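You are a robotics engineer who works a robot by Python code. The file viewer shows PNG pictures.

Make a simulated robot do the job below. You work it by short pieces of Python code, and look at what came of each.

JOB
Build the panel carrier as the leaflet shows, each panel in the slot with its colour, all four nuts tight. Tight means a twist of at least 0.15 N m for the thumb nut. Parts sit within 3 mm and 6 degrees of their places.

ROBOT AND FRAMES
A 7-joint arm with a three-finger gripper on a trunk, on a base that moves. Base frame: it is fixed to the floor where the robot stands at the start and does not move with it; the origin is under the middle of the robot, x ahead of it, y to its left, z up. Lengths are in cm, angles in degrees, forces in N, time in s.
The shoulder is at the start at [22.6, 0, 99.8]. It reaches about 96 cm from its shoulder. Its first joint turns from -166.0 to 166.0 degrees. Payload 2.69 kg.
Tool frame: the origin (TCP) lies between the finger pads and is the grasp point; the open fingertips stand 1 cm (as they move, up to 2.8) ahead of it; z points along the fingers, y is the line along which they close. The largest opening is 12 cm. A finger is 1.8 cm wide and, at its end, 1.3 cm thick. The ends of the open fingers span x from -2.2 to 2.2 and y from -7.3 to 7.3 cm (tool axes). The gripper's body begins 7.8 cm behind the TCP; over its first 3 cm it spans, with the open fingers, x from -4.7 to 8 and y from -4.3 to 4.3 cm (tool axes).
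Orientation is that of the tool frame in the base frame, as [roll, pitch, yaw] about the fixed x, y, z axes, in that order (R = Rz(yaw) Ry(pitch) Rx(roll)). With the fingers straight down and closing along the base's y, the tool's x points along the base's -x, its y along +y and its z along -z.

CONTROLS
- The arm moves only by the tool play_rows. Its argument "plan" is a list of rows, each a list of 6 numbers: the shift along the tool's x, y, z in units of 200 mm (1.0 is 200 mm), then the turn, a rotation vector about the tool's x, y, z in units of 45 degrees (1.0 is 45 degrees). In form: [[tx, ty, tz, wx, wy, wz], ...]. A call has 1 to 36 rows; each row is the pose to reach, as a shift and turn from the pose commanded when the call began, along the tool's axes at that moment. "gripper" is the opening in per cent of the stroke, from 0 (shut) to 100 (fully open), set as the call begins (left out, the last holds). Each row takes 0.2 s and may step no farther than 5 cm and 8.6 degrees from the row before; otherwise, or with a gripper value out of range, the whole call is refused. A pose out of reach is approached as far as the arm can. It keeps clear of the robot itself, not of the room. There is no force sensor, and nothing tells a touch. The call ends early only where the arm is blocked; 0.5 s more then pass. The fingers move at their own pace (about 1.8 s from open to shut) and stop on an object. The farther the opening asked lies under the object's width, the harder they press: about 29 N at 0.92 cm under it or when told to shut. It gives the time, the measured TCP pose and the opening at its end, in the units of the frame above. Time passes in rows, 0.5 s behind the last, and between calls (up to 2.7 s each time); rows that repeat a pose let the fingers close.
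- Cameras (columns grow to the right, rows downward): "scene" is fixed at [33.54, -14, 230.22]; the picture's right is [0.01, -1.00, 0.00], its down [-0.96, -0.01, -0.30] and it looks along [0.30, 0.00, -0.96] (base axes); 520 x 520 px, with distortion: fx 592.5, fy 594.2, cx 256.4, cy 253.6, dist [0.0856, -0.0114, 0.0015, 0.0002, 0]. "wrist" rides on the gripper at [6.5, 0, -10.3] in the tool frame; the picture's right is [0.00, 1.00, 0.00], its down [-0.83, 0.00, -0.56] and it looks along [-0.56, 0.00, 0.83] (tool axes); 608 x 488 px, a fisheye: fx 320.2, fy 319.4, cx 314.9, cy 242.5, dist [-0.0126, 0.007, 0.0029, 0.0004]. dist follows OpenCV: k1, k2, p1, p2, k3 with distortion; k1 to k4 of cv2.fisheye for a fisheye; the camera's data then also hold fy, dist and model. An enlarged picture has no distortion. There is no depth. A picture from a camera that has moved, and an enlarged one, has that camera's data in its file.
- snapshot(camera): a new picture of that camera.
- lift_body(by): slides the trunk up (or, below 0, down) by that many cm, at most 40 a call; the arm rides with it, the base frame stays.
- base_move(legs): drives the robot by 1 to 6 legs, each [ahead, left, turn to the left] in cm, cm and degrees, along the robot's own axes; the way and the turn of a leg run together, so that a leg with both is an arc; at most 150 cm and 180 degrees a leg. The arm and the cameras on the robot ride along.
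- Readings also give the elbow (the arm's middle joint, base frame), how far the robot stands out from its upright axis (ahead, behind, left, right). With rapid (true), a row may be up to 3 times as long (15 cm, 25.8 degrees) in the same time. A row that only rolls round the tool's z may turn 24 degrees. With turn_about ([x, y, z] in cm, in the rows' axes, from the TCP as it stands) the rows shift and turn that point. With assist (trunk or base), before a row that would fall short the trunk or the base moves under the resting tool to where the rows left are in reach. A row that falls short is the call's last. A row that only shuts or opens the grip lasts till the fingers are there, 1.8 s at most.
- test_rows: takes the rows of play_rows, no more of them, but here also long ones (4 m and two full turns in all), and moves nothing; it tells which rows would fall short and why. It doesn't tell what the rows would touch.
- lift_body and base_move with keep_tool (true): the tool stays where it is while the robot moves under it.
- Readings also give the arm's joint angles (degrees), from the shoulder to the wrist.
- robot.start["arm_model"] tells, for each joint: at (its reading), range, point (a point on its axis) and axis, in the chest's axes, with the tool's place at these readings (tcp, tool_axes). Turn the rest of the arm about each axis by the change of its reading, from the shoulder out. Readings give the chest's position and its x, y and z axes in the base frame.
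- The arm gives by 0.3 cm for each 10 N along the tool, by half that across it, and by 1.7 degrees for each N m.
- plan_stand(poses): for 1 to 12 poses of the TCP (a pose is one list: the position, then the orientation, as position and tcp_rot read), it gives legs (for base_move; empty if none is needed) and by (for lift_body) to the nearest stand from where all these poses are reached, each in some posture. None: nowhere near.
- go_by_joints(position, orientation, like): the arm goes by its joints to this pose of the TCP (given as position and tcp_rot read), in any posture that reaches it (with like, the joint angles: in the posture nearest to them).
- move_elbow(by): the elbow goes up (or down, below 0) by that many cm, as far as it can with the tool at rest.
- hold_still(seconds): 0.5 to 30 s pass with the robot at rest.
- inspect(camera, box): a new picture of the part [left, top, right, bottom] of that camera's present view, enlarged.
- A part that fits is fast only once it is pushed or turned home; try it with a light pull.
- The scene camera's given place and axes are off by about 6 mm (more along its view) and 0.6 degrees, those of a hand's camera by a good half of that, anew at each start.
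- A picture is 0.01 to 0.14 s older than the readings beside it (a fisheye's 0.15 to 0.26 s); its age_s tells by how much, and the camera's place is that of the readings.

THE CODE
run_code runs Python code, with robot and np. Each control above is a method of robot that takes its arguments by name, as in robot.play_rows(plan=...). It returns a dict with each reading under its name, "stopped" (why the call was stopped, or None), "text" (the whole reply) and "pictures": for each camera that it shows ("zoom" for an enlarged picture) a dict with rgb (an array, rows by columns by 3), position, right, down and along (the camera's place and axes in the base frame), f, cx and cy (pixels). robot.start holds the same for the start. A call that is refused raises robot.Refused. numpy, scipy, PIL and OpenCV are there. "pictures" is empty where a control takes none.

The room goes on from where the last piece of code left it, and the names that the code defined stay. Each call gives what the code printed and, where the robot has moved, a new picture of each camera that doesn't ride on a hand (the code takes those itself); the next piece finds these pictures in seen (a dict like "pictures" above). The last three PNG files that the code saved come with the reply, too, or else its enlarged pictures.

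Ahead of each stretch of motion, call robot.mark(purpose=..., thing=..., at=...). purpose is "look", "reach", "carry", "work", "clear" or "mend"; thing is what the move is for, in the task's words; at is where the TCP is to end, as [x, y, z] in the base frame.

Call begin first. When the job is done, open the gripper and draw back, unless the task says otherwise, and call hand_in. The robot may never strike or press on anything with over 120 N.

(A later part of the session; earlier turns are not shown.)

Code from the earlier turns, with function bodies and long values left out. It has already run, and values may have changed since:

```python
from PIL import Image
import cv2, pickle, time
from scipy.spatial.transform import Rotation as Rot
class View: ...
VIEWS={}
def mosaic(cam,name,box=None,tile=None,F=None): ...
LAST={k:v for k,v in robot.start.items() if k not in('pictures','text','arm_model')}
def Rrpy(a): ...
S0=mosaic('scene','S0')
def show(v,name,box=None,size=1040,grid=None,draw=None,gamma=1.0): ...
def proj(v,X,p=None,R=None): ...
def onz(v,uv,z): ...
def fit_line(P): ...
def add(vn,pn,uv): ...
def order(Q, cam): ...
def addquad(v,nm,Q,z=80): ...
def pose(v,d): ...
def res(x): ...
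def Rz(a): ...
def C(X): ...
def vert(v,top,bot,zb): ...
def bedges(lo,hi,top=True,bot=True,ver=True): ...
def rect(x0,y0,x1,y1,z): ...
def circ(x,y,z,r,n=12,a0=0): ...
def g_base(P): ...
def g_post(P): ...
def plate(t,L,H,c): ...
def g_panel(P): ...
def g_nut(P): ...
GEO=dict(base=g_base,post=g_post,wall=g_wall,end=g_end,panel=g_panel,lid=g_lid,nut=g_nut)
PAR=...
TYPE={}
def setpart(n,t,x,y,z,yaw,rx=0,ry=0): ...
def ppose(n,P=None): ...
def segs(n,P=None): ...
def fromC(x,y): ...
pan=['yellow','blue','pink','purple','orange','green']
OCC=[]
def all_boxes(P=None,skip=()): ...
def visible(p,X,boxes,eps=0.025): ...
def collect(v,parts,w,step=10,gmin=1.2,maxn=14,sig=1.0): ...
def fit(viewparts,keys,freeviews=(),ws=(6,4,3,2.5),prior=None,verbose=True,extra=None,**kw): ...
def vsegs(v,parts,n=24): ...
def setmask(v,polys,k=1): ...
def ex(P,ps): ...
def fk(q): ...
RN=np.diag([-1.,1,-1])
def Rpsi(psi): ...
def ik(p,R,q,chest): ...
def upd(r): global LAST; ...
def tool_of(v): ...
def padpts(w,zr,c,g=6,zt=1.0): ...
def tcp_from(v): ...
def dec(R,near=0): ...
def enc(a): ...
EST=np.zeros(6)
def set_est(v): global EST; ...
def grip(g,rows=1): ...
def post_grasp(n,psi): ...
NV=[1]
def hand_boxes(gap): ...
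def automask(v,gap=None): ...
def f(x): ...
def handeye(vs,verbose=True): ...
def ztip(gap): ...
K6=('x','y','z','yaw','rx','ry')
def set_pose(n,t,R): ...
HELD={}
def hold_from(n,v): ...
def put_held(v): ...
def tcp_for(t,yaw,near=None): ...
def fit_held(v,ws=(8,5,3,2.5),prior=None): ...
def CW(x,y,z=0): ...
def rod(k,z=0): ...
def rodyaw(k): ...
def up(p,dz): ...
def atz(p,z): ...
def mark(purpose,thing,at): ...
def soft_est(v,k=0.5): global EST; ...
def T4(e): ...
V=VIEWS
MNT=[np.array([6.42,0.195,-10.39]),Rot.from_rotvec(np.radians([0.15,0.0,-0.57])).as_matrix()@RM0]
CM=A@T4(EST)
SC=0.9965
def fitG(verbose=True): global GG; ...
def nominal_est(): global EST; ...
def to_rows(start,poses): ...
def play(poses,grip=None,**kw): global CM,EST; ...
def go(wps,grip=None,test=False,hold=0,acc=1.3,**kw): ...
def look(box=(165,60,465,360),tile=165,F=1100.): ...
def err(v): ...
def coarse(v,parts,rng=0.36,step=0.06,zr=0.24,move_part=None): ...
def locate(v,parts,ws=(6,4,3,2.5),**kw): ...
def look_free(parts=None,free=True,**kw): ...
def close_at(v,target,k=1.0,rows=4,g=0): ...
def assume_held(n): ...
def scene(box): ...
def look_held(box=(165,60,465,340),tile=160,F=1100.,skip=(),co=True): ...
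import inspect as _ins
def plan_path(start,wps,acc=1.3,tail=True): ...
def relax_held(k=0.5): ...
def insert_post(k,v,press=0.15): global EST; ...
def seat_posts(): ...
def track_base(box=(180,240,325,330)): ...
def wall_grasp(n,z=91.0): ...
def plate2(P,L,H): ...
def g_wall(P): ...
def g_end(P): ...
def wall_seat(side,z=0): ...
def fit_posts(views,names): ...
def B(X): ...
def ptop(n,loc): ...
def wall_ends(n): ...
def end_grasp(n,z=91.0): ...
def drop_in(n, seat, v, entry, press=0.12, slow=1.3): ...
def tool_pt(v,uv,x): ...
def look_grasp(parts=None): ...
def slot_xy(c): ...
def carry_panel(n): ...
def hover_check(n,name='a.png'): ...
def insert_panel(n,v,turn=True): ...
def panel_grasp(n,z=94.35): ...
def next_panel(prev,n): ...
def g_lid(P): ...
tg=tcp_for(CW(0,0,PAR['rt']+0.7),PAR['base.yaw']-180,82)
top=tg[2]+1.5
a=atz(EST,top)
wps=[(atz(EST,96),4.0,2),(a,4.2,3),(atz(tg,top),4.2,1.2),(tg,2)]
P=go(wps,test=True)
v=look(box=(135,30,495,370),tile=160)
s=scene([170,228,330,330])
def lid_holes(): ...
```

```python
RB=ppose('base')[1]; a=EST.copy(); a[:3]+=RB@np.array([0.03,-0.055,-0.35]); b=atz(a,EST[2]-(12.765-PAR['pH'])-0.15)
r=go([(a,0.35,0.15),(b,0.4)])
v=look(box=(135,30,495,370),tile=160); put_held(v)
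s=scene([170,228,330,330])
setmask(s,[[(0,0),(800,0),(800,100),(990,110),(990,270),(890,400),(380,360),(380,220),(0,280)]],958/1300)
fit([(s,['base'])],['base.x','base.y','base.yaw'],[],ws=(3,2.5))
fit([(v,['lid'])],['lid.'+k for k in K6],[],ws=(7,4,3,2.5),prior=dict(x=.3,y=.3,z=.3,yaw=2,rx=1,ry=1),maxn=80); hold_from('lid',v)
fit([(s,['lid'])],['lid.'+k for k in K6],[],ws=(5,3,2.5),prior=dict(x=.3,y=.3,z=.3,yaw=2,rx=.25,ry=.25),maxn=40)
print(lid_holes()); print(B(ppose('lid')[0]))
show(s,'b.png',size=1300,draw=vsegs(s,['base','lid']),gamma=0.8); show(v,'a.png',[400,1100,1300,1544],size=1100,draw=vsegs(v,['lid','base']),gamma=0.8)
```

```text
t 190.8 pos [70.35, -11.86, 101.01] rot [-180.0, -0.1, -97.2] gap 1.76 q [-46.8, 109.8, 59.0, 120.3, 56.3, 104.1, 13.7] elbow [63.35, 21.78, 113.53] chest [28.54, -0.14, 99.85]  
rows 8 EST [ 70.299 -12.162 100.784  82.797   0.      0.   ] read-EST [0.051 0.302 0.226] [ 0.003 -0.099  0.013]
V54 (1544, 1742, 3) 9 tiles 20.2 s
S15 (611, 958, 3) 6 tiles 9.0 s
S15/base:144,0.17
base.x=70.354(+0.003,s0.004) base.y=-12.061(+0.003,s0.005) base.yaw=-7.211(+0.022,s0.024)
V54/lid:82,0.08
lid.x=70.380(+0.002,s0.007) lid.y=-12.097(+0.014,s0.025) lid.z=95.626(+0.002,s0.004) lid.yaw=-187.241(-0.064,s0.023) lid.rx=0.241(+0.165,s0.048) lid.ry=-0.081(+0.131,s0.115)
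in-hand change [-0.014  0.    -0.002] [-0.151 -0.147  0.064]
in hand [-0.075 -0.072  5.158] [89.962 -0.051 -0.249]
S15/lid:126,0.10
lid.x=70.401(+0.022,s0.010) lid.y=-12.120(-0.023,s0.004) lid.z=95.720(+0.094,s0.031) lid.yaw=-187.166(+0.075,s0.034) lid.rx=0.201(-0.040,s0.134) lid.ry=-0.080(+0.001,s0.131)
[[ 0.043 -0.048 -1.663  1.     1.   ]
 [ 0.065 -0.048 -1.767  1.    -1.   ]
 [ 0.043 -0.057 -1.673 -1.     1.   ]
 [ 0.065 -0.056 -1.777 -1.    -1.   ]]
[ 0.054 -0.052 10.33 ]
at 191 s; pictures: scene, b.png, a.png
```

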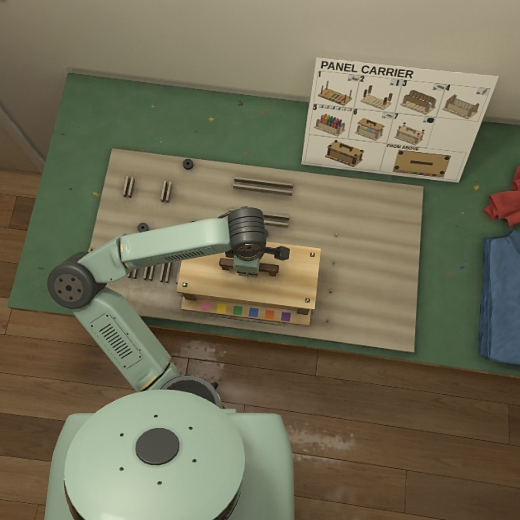

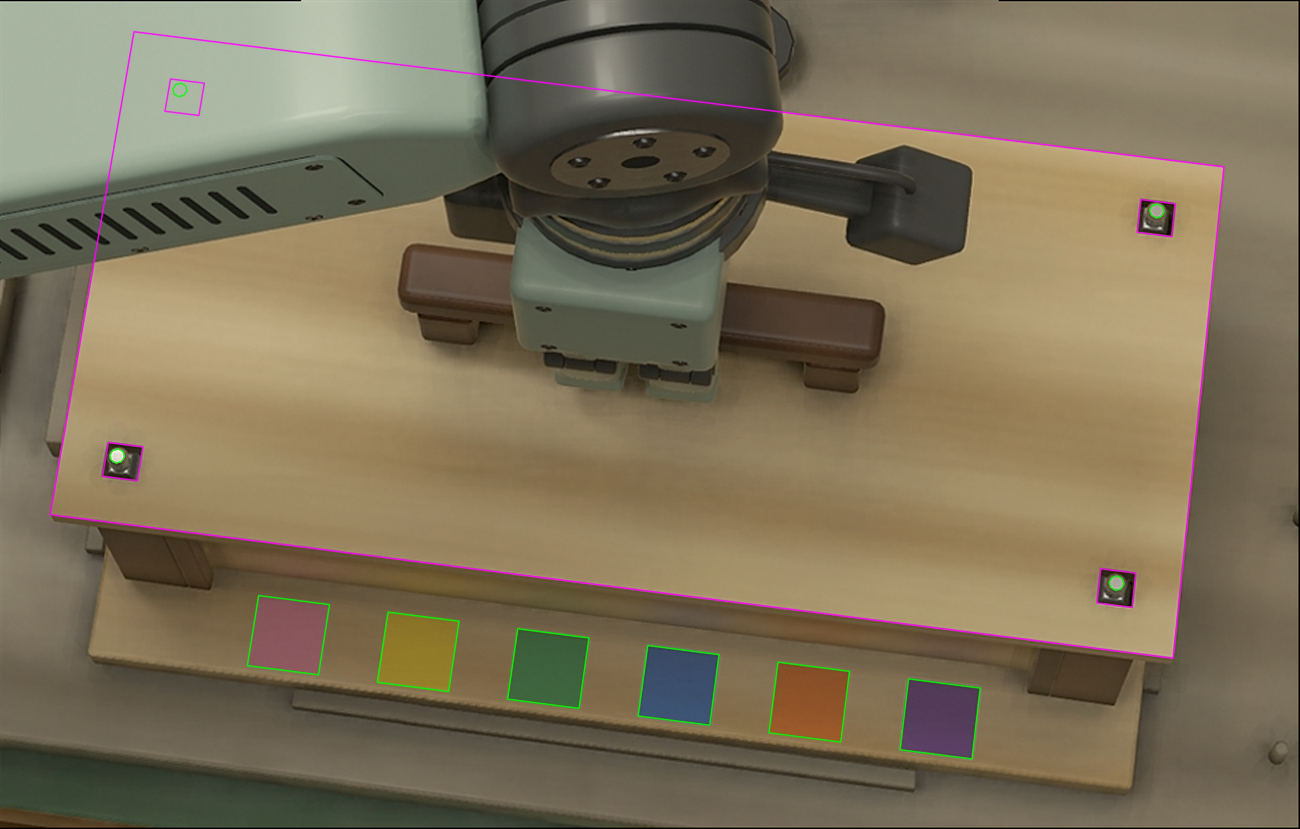

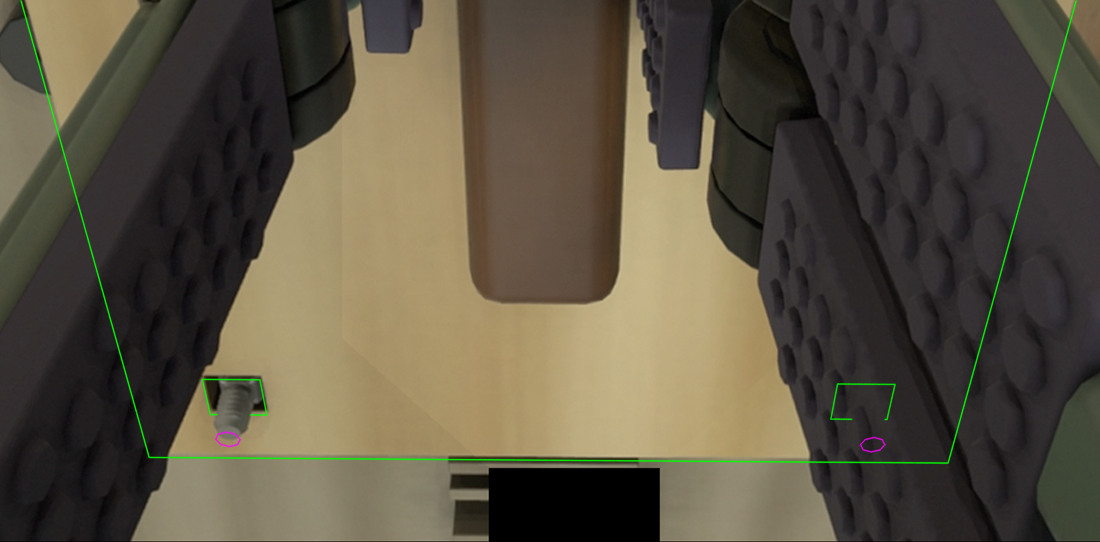

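```python
def g_nut(P):
    r=P['nr']; H=P['nuH']; q=r*0.68; b=P['nub']
    S=circ(0,0,H,r,12)+circ(0,0,H,P['nh'],8)+circ(0,0,b,r,12)
    return S,[[(-q,-q,b),(q,q,H)],[(-r*.93,-r*.3,b),(r*.93,r*.3,H)],[(-r*.3,-r*.93,b),(r*.3,r*.93,H)],[(-r*.84,-r*.48,b),(r*.84,r*.48,H)],[(-r*.48,-r*.84,b),(r*.48,r*.84,H)]]
GEO['nut']=g_nut; PAR['nub']=0.3
def crop_at(u,X,h,**kw):
    c=proj(u,X); return show(u,None,[c[0]-h,c[1]-h,c[0]+h,c[1]+h],size=480,gamma=0.55,**kw)[:480,:480]
ims=[crop_at(V['V18'],ppose('N2')[0]+[0,0,.8],90,draw=[segs('N2')]),crop_at(V['V25'],ppose('N3')[0]+[0,0,.8],100),crop_at(V['V24'],ppose('N1')[0]+[0,0,.8],120),
     crop_at(V['V42'],rod('FR',11.5),110,draw=[[(rod('FR',z),rod('FR',z)+[0.1,0,0]) for z in np.arange(10.8,12.06,0.1)]]),crop_at(V['V7'],rod('NR',11.5),80),crop_at(V['V15'],ppose('N1')[0]+[0,0,1.2],110)]
Image.fromarray(np.concatenate([np.concatenate(ims[:3],1),np.concatenate(ims[3:],1)],0)).save('a.png')
```

```text
Traceback (most recent call last):
  File "code85", line 11, in <module>
    Image.fromarray(np.concatenate([np.concatenate(ims[:3],1),np.concatenate(ims[3:],1)],0)).save('a.png')
                                                              ~~~~~~~~~~~~~~^^^^^^^^^^^
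ValueError: all the input array dimensions except for the concatenation axis must match exactly, but along dimension 0, the array at index 0 has size 479 and the array at index 1 has size 480
at 191 s; pictures: none, as the robot has not moved
```

```python
def tile_ims(ims,name,ncol=3,cell=480):
    nr=-(-len(ims)//ncol); out=np.zeros((nr*cell,ncol*cell,3),np.uint8)
    for i,im in enumerate(ims): im=im[:cell,:cell]; out[(i//ncol)*cell:(i//ncol)*cell+im.shape[0],(i%ncol)*cell:(i%ncol)*cell+im.shape[1]]=im
    Image.fromarray(out).save(name)
tile_ims(ims,'a.png')
```

```text
at 191 s; pictures: a.png
```

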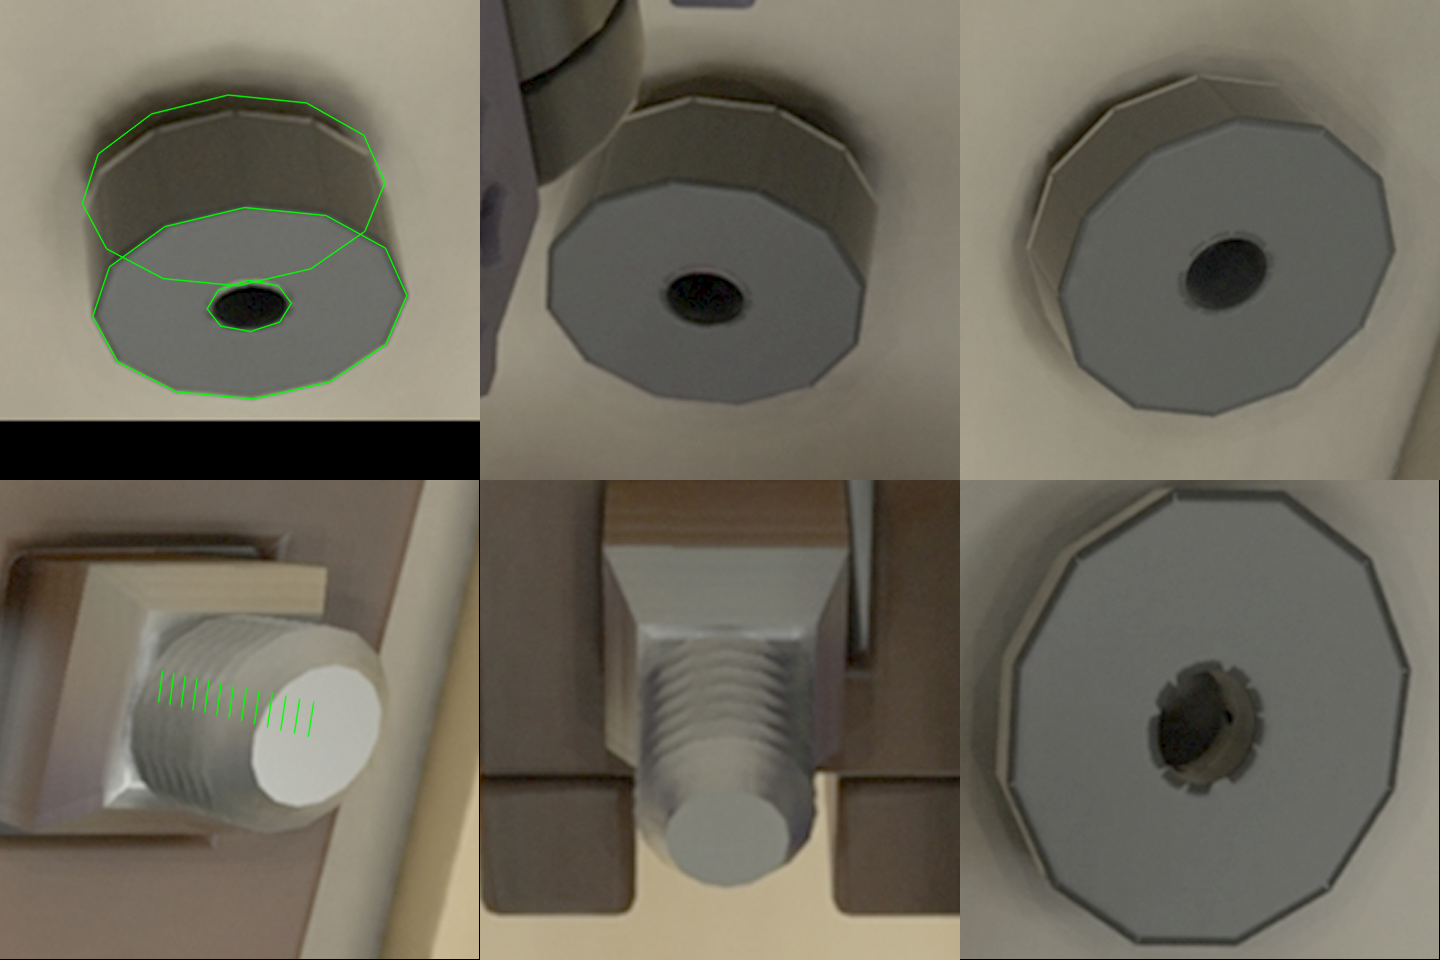

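```python
PAR['nub']=0.5
us=[V[k] for k in('V18','V24','V23','V15','V25','V11','V2')]
keep=dict(PAR)
for n in ('P1','P2','P3','P4','W1','W2','E1','E2','lid')+tuple(pan): PAR[n+'.z']=300.
fit([(u,['N1','N2','N3','N4']) for u in us],['nub','nuH','nr']+[n+'.'+k for n in('N1','N2','N3','N4') for k in('x','y','yaw')],[],ws=(4,3,2.5,2))
for n in ('P1','P2','P3','P4','W1','W2','E1','E2','lid')+tuple(pan): PAR[n+'.z']=keep[n+'.z']
for n in('N1','N2','N3','N4'): print(n,B(ppose(n)[0]))
u=V['V23']; k=1411/961
print('rail near top edge',B(onz(u,np.array([(815,97),(722,555)])*k,85.3)),'rail foot',B(onz(u,np.array([(815,97),(722,555)])*k,84.0)))
print('rail (scene)',B(onz(S0,np.array([(1028,566),(1388,611)]),84.0)))
show(S0,'a.png',[1000,500,1420,700],size=1200,grid=20)
```

```text
V18/N1:61,0.80 V18/N2:38,0.33 V24/N1:64,0.65 V23/N1:49,0.72 V15/N1:95,0.91 V15/N2:32,0.96 V25/N3:25,0.22 V11/N2:35,0.27 V11/N3:18,1.28 V11/N4:59,0.34 V2/N2:59,0.86 V2/N3:38,0.43 V2/N4:9,0.19
nub=0.438(-0.062,s0.005) nuH=1.491(+0.003,s0.003) nr=1.385(-0.003,s0.001) N1.x=83.241(-0.005,s0.002) N1.y=-15.229(-0.002,s0.002) N1.yaw=1.679(+0.326,s0.399) N2.x=85.170(-0.002,s0.003) N2.y=2.493(+0.007,s0.003) N2.yaw=-1.008(-0.773,s0.785) N3.x=84.643(-0.002,s0.004) N3.y=15.674(+0.005,s0.004) N3.yaw=-1.302(-1.302,s1.138) N4.x=102.754(-0.017,s0.004) N4.y=4.708(+0.003,s0.003) N4.yaw=-5.000(-5.001,s0.824)
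N1 [13.182 -1.525 -1.414]
N2 [12.871 16.299 -1.414]
N3 [10.694 29.31  -1.414]
N4 [30.038 20.704 -1.414]
rail near top edge [[15.599  7.829 -0.09 ]
 [15.758 -7.742 -0.09 ]] rail foot [[16.062  7.895 -1.39 ]
 [16.228 -8.383 -1.39 ]]
rail (scene) [[16.125  7.891 -1.39 ]
 [16.082 -7.981 -1.39 ]]
at 191 s; pictures: a.png
```

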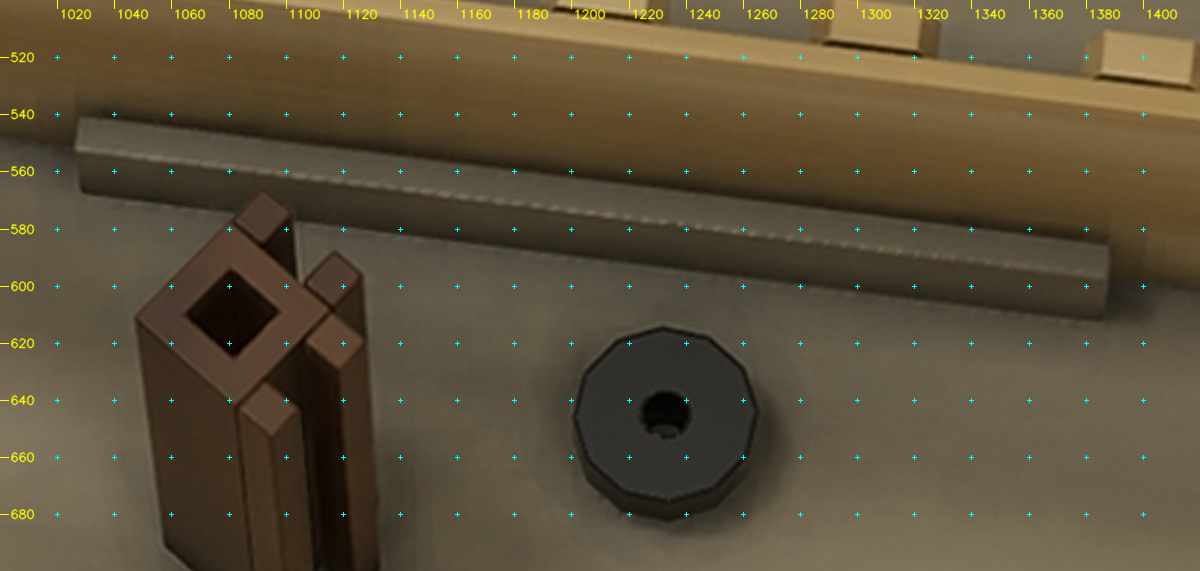

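```python
HELD['n']=None; set_pose('lid',CW(0.054,-0.052,PAR['pH']),Rz(np.radians(PAR['base.yaw']-180)))
OCC.clear()
mark('clear','lid',EST)
grip(36); fitG(False); nominal_est()
ZG=PAR['zk']+3.2
def nut_grasp(n,near):
    psi=PAR[n+'.yaw']+15; psi+=30*np.round((near-psi)/30); t,R=ppose(n); return np.r_[t[:2],ZG,psi,0,0]
g=nut_grasp('N1',166); print(g)
mark('reach','first thumb nut',g)
a=atz(EST,106.0); a[3]+=5
r=go([(a,3.0,1.5),(atz(g,104.5),4.4,2.5),(atz(g,92),3.2,1),(g,1.6)])
v=look_grasp(['N1','lid','W2','base']); show(v,'a.png',size=1100,draw=vsegs(v,list(TYPE)),gamma=0.7)
s=scene([170,228,330,330]); show(s,'b.png',size=1300,draw=vsegs(s,['base','lid']),gamma=0.8)
```

```text
t 191.6 pos [70.45, -11.81, 100.64] rot [-180.0, -0.1, -97.2] gap 4.33 q [-46.8, 109.6, 59.2, 120.5, 56.5, 104.0, 13.6] elbow [63.78, 22.27, 113.63] chest [28.55, -0.14, 99.83]  
nominal-EST [ 0.  0.  0. -0.  0.  0.]
[ 83.241 -15.229  87.176 166.679   0.      0.   ]
t 196.7 pos [83.09, -14.92, 87.03] rot [-179.7, 0.0, -13.5] gap 4.33 q [-37.3, 108.4, 87.2, 107.5, 71.8, 87.3, -56.8] elbow [68.07, 17.66, 111.22] chest [28.54, -0.14, 99.86]  
rows 24 EST [ 83.241 -15.229  87.176 166.679   0.      0.   ] read-EST [-0.151  0.309 -0.146] [-0.179  0.292 -0.07 ]
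V55 (1244, 1301, 3) 4 tiles 8.2 s
V55/N1:103,0.49 V55/W2:4,1.35

V55 dp [-0.109  0.076 -0.137] dr [-0.024 -0.109 -0.022] sd [0.015 0.016 0.015 0.066 0.064 0.069]
actual-EST [-0.088  0.074 -0.15  -0.022 -0.024 -0.109]
S16 (611, 958, 3) 6 tiles 7.9 s
at 197 s; pictures: scene, a.png, b.png
```

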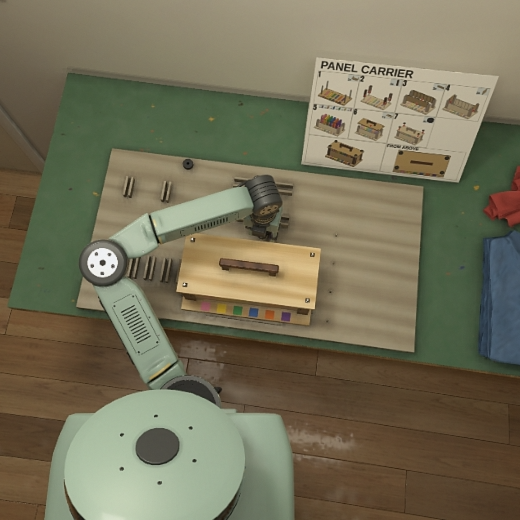

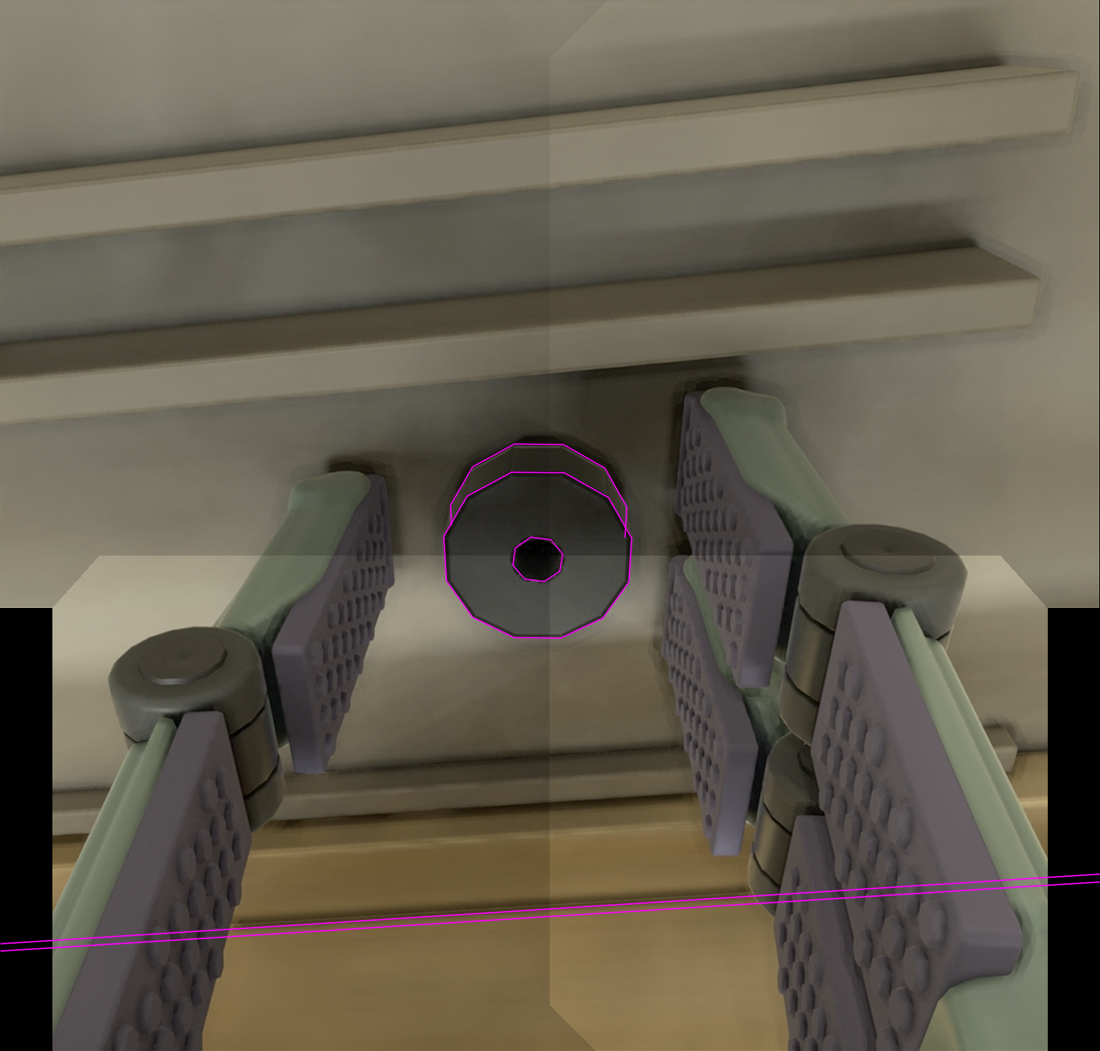

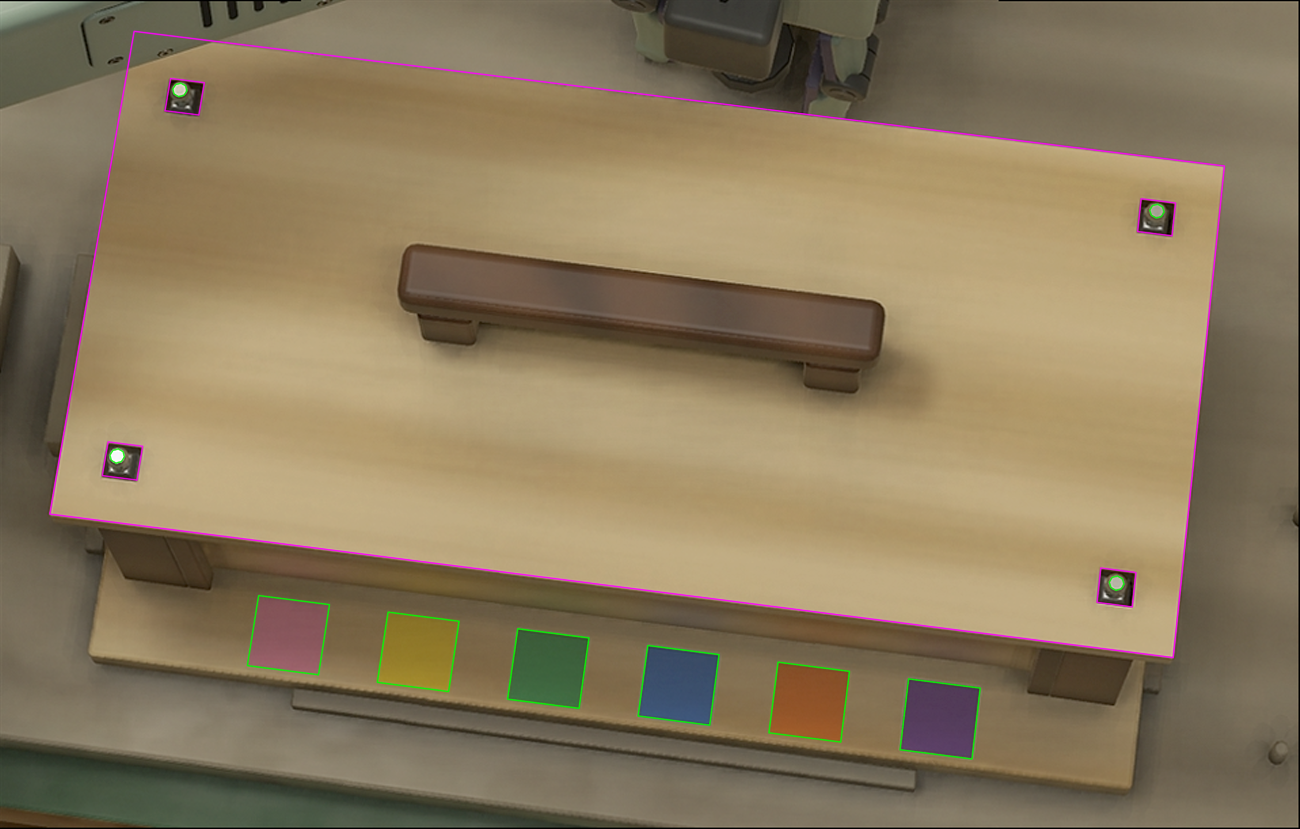

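```python
def track_top(s=None,mask=None):
    s=s or scene([170,228,330,330])
    fit([(s,['base','lid'])],['base.x','base.y','base.yaw','lid.x','lid.y','lid.yaw'],[],ws=(3,2.5,2),maxn=30); print('lid in base',B(ppose('lid')[0]),PAR['lid.yaw']+180-PAR['base.yaw']); return s
track_top(s)
r=close_at(v,g,k=0.8); assert 2.4<r['finger_gap']<2.9
assume_held('N1'); fitG(False); nominal_est(); print(HELD['t'])
def stud_pose(k,z,psi):
    R=Rpsi(psi); return np.r_[rod(k,z)-R@HELD['t'],psi,0,0]
tg=stud_pose('FR',PAR['rt']+0.5,249); print(tg)
mark('carry','first thumb nut onto the far right stud',up(tg,-0.7))
a=atz(EST,103.0); a[3]+=12
r=go([(atz(EST,96),3.5,2),(a,4.0,2.5),(up(tg,1.8),4.4,1.5),(tg,1.5)])
def nut_look(k,show_it=True,box=(135,30,495,370),fitnut=True):
    v=look(box=box,tile=160); n=HELD['n']; put_held(v)
    st=[m for m in TYPE if m!=n and TYPE[m] in('lid','base','nut')]
    fit([(v,st)],[],[v],ws=(10,7,4,3,2.5),prior={v.name:(0.15,0.12)},maxn=60); put_held(v)
    if fitnut:
        fit([(v,[n])],[n+'.'+q for q in K6],[],ws=(7,4,3,2.5,2),prior=dict(x=.2,y=.2,z=.2,yaw=5,rx=.5,ry=.5)); hold_from(n,v)
    err(v); print('nut - stud tip',ppose(n)[0]-rod(k,PAR['rt']),'tilt',PAR[n+'.rx'],PAR[n+'.ry'])
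    if show_it: show(v,'a.png',size=1100,draw=vsegs(v,st+[n]),gamma=0.7)
    return v
v=nut_look('FR')
```

```text
S16/base:152,0.18 S16/lid:149,0.17
base.x=70.354(+0.000,s0.004) base.y=-12.061(+0.000,s0.004) base.yaw=-7.210(+0.001,s0.021) lid.x=70.375(-0.027,s0.004) lid.y=-12.112(+0.008,s0.004) lid.yaw=-187.181(+0.030,s0.019)
lid in base [ 0.027 -0.048 10.401] 0.028701627237304628
actual-EST [-0.088  0.074 -0.15  -0.022 -0.024 -0.109]
t 197.6 pos [83.12, -14.81, 87.32] rot [-179.8, 0.1, -13.4] gap 2.73 q [-37.2, 108.4, 87.1, 107.1, 71.5, 87.5, -56.6] elbow [68.07, 17.66, 111.22] chest [28.55, -0.14, 99.86]  
rows 4 EST [ 83.241 -15.229  87.176 166.679   0.      0.   ] read-EST [-0.121  0.419  0.144] [-0.079  0.218  0.051]
nominal-EST [ 0.071 -0.059  0.15   0.017  0.019  0.088]
[0.  0.  3.2]
[ 74.037 -26.886 101.14  249.      0.      0.   ]
t 201.6 pos [74.02, -26.59, 101.05] rot [179.8, 0.2, 68.7] gap 2.73 q [-22.6, 119.0, 74.1, 102.1, 58.1, 97.3, -154.8] elbow [68.27, 8.71, 117.91] chest [28.55, -0.15, 99.83]  
rows 19 EST [ 74.037 -26.886 101.14  249.      0.      0.   ] read-EST [-0.017  0.296 -0.09 ] [-0.3   -0.259 -0.114]
V56 (1544, 1742, 3) 9 tiles 19.1 s
V56/base:8,0.50 V56/lid:38,0.15

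V56 dp [ 0.046 -0.035  0.073] dr [ 0.    -0.026 -0.034] sd [0.024 0.027 0.025 0.078 0.078 0.072]
V56/N1:80,0.37
N1.x=74.010(-0.075,s0.007) N1.y=-26.951(-0.031,s0.010) N1.z=98.123(+0.111,s0.015) N1.yaw=83.827(-0.138,s0.479) N1.rx=-1.017(-1.018,s0.198) N1.ry=0.424(+0.451,s0.229)
in-hand change [-0.056 -0.059 -0.111] [ 0.054 -1.112  0.138]
in hand [-0.056 -0.059  3.089] [-165.138   -0.055   -1.112]
actual-EST [ 0.047 -0.034  0.072 -0.034  0.    -0.026]
nut - stud tip [-0.027 -0.065  0.682] tilt -1.0173431382463538 0.42402558183590583
at 202 s; pictures: scene, a.png
```

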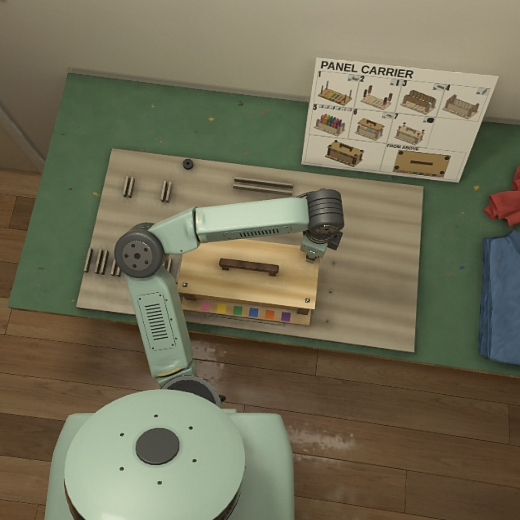

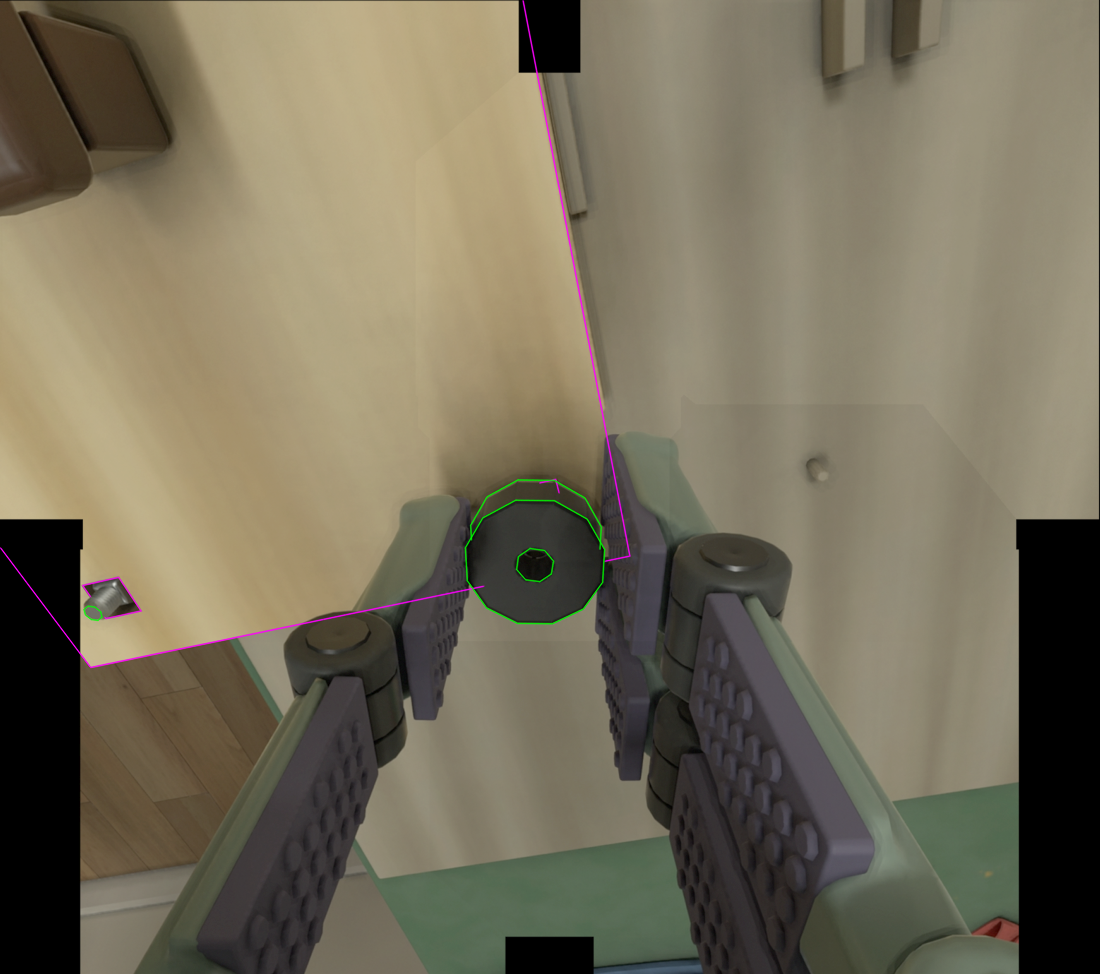

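```python
def nut_fit_flat(v,n):
    p,R=tcp_from(v); a=dec(R); PAR[n+'.rx'],PAR[n+'.ry']=a[1],a[2]
    fit([(v,[n])],[n+'.'+q for q in('x','y','z','yaw')],[],ws=(4,3,2.5,2),prior=dict(x=.2,y=.2,z=.2,yaw=5)); hold_from(n,v)
nut_fit_flat(v,'N1'); d=ppose('N1')[0]-rod('FR',PAR['rt']); print(d)
a=EST.copy(); a[:2]-=0.9*d[:2]; a[2]-=d[2]-0.25; b=up(a,-0.25-0.32)
r=go([(a,0.3,0.1),(b,0.22)])
v=nut_look('FR',fitnut=False); nut_fit_flat(v,'N1'); print(ppose('N1')[0]-rod('FR',PAR['rt']))
show(v,'b.png',[650,600,1050,1100],size=800,draw=vsegs(v,['N1']),gamma=0.55)
```

```text
V56/N1:74,0.57
N1.x=74.020(+0.010,s0.004) N1.y=-26.940(+0.011,s0.007) N1.z=98.121(-0.002,s0.014) N1.yaw=83.528(-0.299,s0.563)
in-hand change [0.014 0.005 0.002] [-0.058  1.111  0.299]
in hand [-0.042 -0.054  3.091] [-165.437    0.       0.   ]
[-0.017 -0.054  0.681]
t 202.7 pos [74.02, -26.5, 100.42] rot [180.0, 0.3, 68.9] gap 2.68 q [-22.8, 118.4, 74.8, 102.9, 58.6, 96.6, -154.9] elbow [68.76, 8.92, 118.13] chest [28.52, -0.13, 99.85]  
rows 5 EST [ 74.053 -26.838 100.14  249.      0.      0.   ] read-EST [-0.033  0.338  0.28 ] [-0.1   -0.28   0.108]
V57 (1544, 1742, 3) 9 tiles 19.5 s
V57/lid:25,0.12

V57 dp [0.02  0.001 0.1  ] dr [-0.018  0.008 -0.009] sd [0.042 0.029 0.047 0.082 0.08  0.079]
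actual-EST [ 0.018 -0.002  0.103 -0.009 -0.018  0.008]
nut - stud tip [-0.033  0.025 -0.289] tilt -0.017829406813308635 0.00780318343567632
V57/N1:79,0.45
N1.x=73.971(-0.034,s0.004) N1.y=-26.942(-0.081,s0.007) N1.z=96.979(-0.172,s0.014) N1.yaw=82.182(-1.371,s0.503)
in-hand change [-0.087 -0.002  0.172] [-0.    -0.     1.371]
in hand [-0.129 -0.057  3.263] [-166.809    0.       0.   ]
[-0.066 -0.055 -0.461]
at 203 s; pictures: scene, a.png, b.png
```

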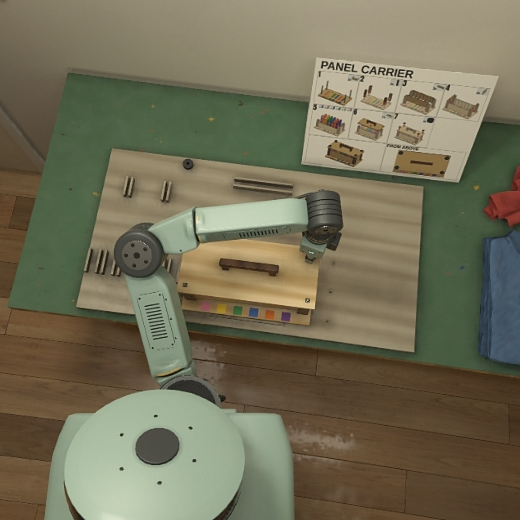

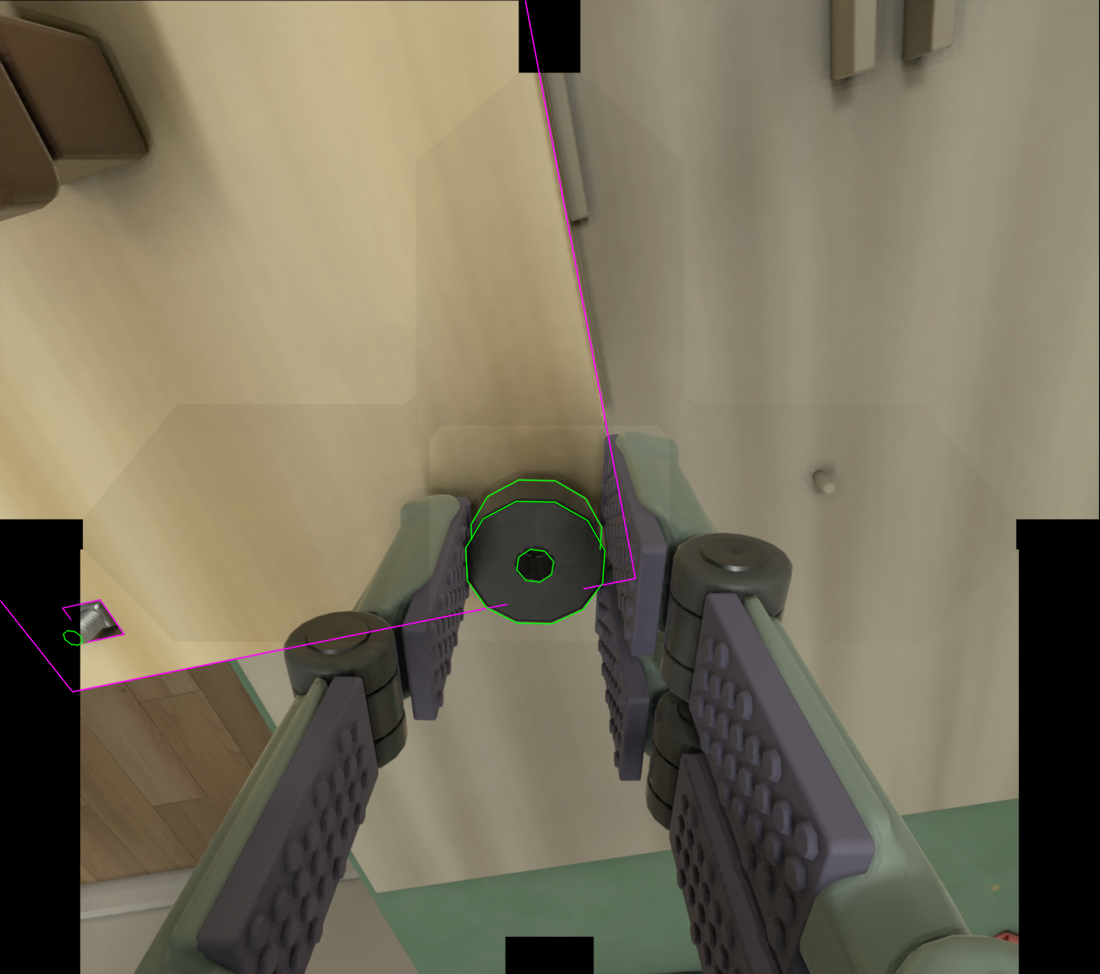

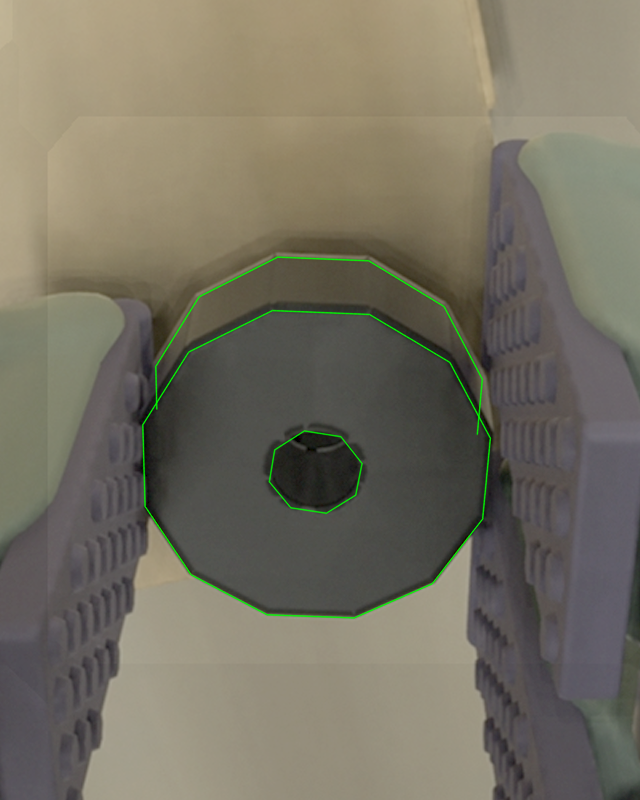

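```python
src=_ins.getsource(mosaic) if False else None
def mosaic(cam,name,box=None,tile=None,F=None,lim=1.6,boxes=None):
    t0=time.time()
    base=robot.snapshot(camera=cam)['pictures'][cam]
    if cam=='scene': tile=tile or 86; F=F or 3550.
    if boxes is None:
        nx=max(1,int(np.ceil((box[2]-box[0]-tile)/(tile*0.86)))+1); ny=max(1,int(np.ceil((box[3]-box[1]-tile)/(tile*0.86)))+1)
        boxes=[[int(x),int(y),int(x)+tile,int(y)+tile] for y in np.linspace(box[1],box[3]-tile,ny) for x in np.linspace(box[0],box[2]-tile,nx)]
    tiles=[robot.inspect(camera=cam,box=b)['pictures']['zoom'] for b in boxes]
    ex=np.array([[(0-z['cx'])/z['f'],(0-z['cy'])/z['f'],(z['rgb'].shape[1]-z['cx'])/z['f'],(z['rgb'].shape[0]-z['cy'])/z['f']] for z in tiles])
    lo=np.maximum(ex[:,:2].min(0),[-lim,-1.05]); hi=np.minimum(ex[:,2:].max(0),[lim,0.7])
    W,H=np.ceil((hi-lo)*F).astype(int); cx,cy=-lo*F
    out=np.zeros((H,W,3),np.uint8); best=np.full((H,W),-1e9,np.float32)
    for z in tiles:
        s=F/z['f']; h,w=z['rgb'].shape[:2]
        M=np.array([[s,0,cx-s*z['cx']],[0,s,cy-s*z['cy']]])
        x0=int(max(0,np.floor(M[0,2])));y0=int(max(0,np.floor(M[1,2])));x1=int(min(W,np.ceil(M[0,2]+s*w)));y1=int(min(H,np.ceil(M[1,2]+s*h)))
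        if x1<=x0 or y1<=y0: continue
        M2=M.copy(); M2[0,2]-=x0; M2[1,2]-=y0
        im=cv2.warpAffine(np.asarray(z['rgb']).astype(np.uint8),M2,(x1-x0,y1-y0),flags=cv2.INTER_CUBIC,borderMode=cv2.BORDER_REPLICATE)
        xx=(np.arange(x0,x1)-M[0,2])/s; yy=(np.arange(y0,y1)-M[1,2])/s
        sc=np.minimum(np.minimum(xx,w-1-xx)[None,:],np.minimum(yy,h-1-yy)[:,None]).astype(np.float32)
        sc=np.where(sc>=3,np.minimum(sc,12)+z['f']/10,-2e9)
        m=(sc>best[y0:y1,x0:x1])
        out[y0:y1,x0:x1][m]=im[m]; best[y0:y1,x0:x1][m]=sc[m]
    v=View(); v.cam=cam; v.name=name; v.rgb=out; v.f=F; v.cx=cx; v.cy=cy; v.raw=np.asarray(base['rgb']).astype(np.uint8); v.base={k:x for k,x in base.items() if k!='rgb'}
    v.p0=np.array(base['position'],float); v.R0=Rot.from_matrix(np.array([base['right'],base['down'],base['along']]).T).as_matrix()
    v.p=v.p0.copy(); v.R=v.R0.copy(); v.last=dict(LAST); VIEWS[name]=v
    return v
WIDE=[[x,y,x+170,y+170] for y in(20,170) for x in(40,165,295,420)]+[[262,170,362,270]]
def look_wide():
    NV[0]+=1; v=mosaic('wrist','V%d'%NV[0],F=1200.,boxes=WIDE)
    R=enc(EST[3:]); v.p=EST[:3]+R@MNT[0]; v.R=R@MNT[1]; v.est=EST.copy(); v.gap=LAST['finger_gap']; v.cm=CM.copy(); automask(v); return v
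v=look_wide(); v.p,v.R=V['V57'].p.copy(),V['V57'].R.copy()
fit([(v,['lid','base'])],[],[v],ws=(10,7,4,3,2.5),prior={v.name:(0.4,0.2)},maxn=60); err(v)
show(v,'a.png',size=1500,draw=vsegs(v,['lid','base','N1']),gamma=0.7)
```

```text
V58/lid:34,0.08 V58/base:7,0.91

V58 dp [ 0.03  -0.001  0.056] dr [ 0.005 -0.065 -0.061] sd [0.047 0.038 0.053 0.133 0.124 0.094]
actual-EST [ 0.054 -0.     0.156 -0.071 -0.013 -0.058]
at 203 s; pictures: a.png
```

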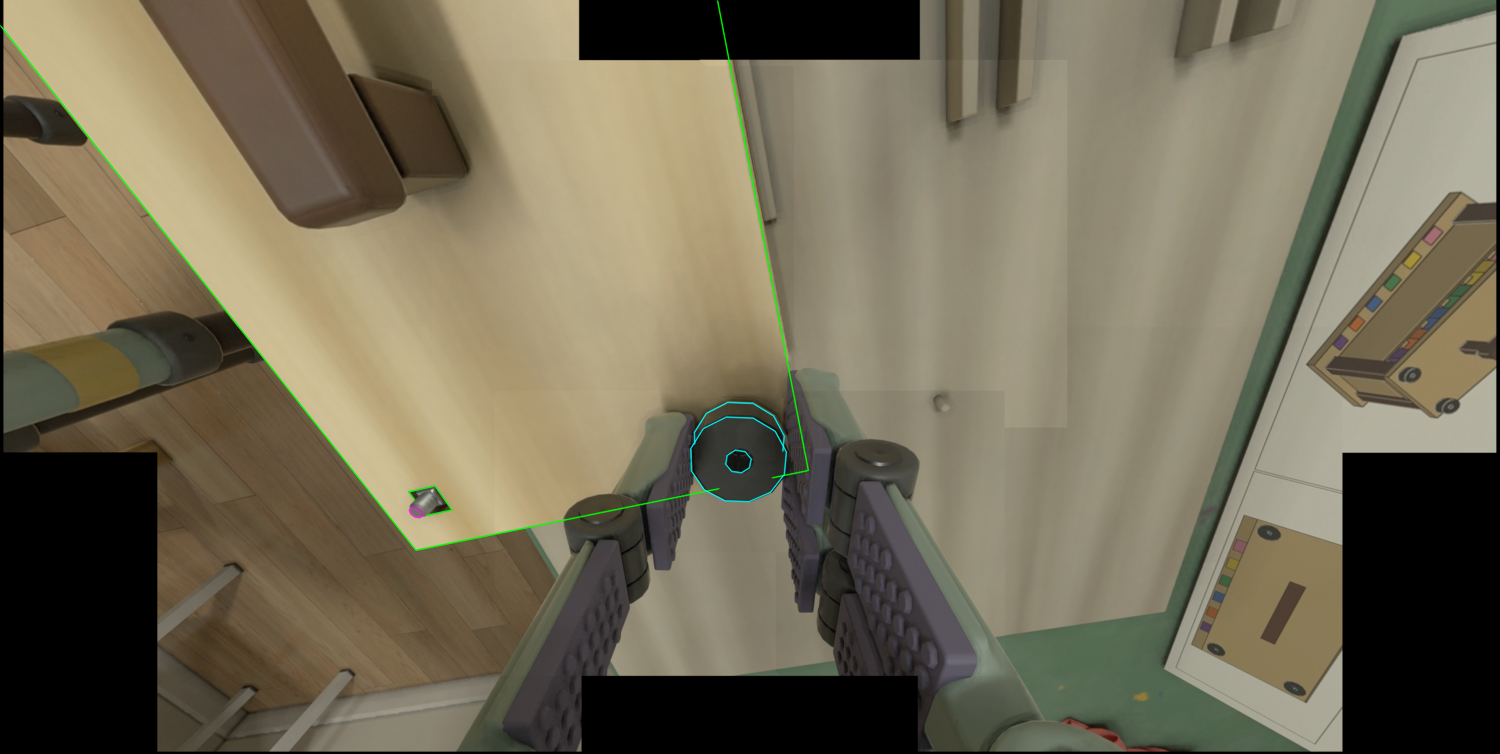

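```python
def g_lid(P):
    lo,hi=(-P['lx'],-P['ly'],0),(P['lx'],P['ly'],P['lt']); S=[]; h=P['lh']
    for a,b in bedges(lo,hi,bot=False,ver=False):
        a=np.array(a);b=np.array(b); k=8 if abs(a[1]-b[1])>1 else 4
        S+=[[a+(b-a)*i/k,a+(b-a)*(i+1)/k] for i in range(k)]
    for sx in(-1,1):
        for sy in(-1,1): S+=rect(sx*P['rx']-h,sy*P['ry']-h,sx*P['rx']+h,sy*P['ry']+h,P['lt'])
    a,b=(-P['hw'],-P['hL'],P['h0']),(P['hw'],P['hL'],P['h1']); Bx=[[lo,hi],[a,b]]
    for s in(-1,1): Bx.append([(a[0],s*P['hp']-.85,0),(b[0],s*P['hp']+.85,a[2])])
    return S,Bx
GEO['lid']=g_lid
for u in (V['V56'],V['V57'],v):
    fit([(u,['lid','base'])],[],[u],ws=(6,4,3,2.5),prior={u.name:(0.4,0.2)},maxn=20); p,R=tcp_from(u); print(np.r_[p,dec(R,249)]-u.est,'nut-tip',p+R@[-0.045,-0.055,3.15]-rod('FR',PAR['rt']))
```

```text
V56/lid:73,0.21 V56/base:8,0.50

V56 dp [-0.014 -0.031 -0.001] dr [ 0.013 -0.041 -0.099] sd [0.03  0.036 0.031 0.118 0.114 0.061]
[ 0.03  -0.058  0.067 -0.133  0.013 -0.067] nut-tip [-0.034 -0.079  0.617]
V57/lid:59,0.09

V57 dp [-0.03  -0.012 -0.036] dr [-0.076 -0.014 -0.069] sd [0.025 0.035 0.029 0.127 0.103 0.047]
[-0.017 -0.025  0.074 -0.079 -0.094 -0.006] nut-tip [-0.068 -0.004 -0.377]
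V58/lid:144,0.11 V58/base:7,0.84

V58 dp [ 0.023 -0.01   0.018] dr [-0.023 -0.007 -0.1  ] sd [0.022 0.023 0.023 0.045 0.089 0.043]
[ 0.067 -0.01   0.176 -0.171 -0.036 -0.065] nut-tip [ 0.019  0.014 -0.275]
at 203 s; pictures: none, as the robot has not moved
```

```python
def roll(deg,grip=None,dz=0.0,dxy=(0,0),after=(0,0,0),tail=True):
    # deg>0: clockwise from above (tightening). dz, dxy: shift before the roll; after: shift after it (model frame)
    global EST,CM
    R0=enc(EST[3:]); rows=[]; sh=np.zeros(3)
    if grip is not None: rows.append([0.]*6)
    d=np.array([dxy[0],dxy[1],dz],float)
    if np.abs(d).max()>0: sh=R0.T@d*SC/20; rows.append(list(sh)+[0,0,0])
    n=int(np.ceil((abs(deg)-20)/23.6)) if abs(deg)>40 else 0
    steps=([11]+[(abs(deg)-20)/n]*n+[9]) if n else [abs(deg)/3]*3
    for a in np.cumsum(steps)*np.sign(deg): rows.append(list(sh)+[0,0,a/45])
    af=np.array(after,float)
    if np.abs(af).max()>0: sh=sh+R0.T@af*SC/20; rows.append(list(sh)+[0,0,deg/45])
    rows=[[float(x) for x in q] for q in rows]
    t=robot.test_rows(plan=rows)['text']
    if 'every row is in reach' not in t: print(t); raise RuntimeError('not in reach')
    a=dict(plan=rows)
    if grip is not None: a['gripper']=float(grip)
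    r=upd(robot.play_rows(**a))
    D=np.eye(4); D[:3,3]=np.array(rows[-1][:3])*20; D[:3,:3]=Rz(np.radians(deg)); CM=CM@D
    EST=np.r_[EST[:3]+d+af,dec(R0@Rz(np.radians(deg)),EST[3]-deg)]
    print('  EST',EST,'read-EST',np.array(r['position'])-EST[:3],dec(Rrpy(r['tcp_rot']),EST[3])-EST[3:],r.get("joints allow a turn about the tool's z of"))
    if r.get('stopped'): print(r['text']); raise RuntimeError('stopped')
    return r
NT=np.array([-0.045,-0.055,3.15])
def wide_check(k,n,name='a.png'):
    v=look_wide(); st=['lid','base']+[m for m in DONE]
    fit([(v,st)],[],[v],ws=(12,8,5,3,2.5),prior={v.name:(0.4,0.2)},maxn=20,verbose=False); d=err(v); p,R=tcp_from(v)
    print('TCP - stud axis',p[:2]+(R@[0,0,2.3])[:2]-rod(k)[:2],'TCP above lid',p[2]-PAR['base.z']-PAR['pH']-PAR['lt'])
    if name: show(v,name,size=1200,draw=vsegs(v,st),gamma=0.7)
    return v
DONE=[]
print(LAST["joints allow a turn about the tool's z of"])
mark('work','screw down the first thumb nut',EST)
r=roll(318,dz=-0.08)
v=wide_check('FR','N1'); show(v,'b.png',[v.cx-260,v.cy-260,v.cx+200,v.cy+260],size=800,gamma=0.55)
```

```text
[330.0, -20.0]
t 206.3 pos [74.0, -26.46, 100.22] rot [180.0, -0.2, 111.0] gap 2.63 q [-17.5, 105.4, 65.9, 102.9, 68.4, 109.1, 156.6] elbow [72.36, 6.98, 110.81] chest [28.52, -0.01, 99.75]  
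  EST [ 74.053 -26.838 100.06  -69.      0.      0.   ] read-EST [-0.053  0.378  0.16 ] [0.    0.187 0.072] [10.0, -330.0]
actual-EST [-0.032  0.025 -0.008  0.075  0.006  0.004]
TCP - stud axis [-0.016  0.074] TCP above lid 3.3793190418127863
at 206 s; pictures: scene, a.png, b.png
```

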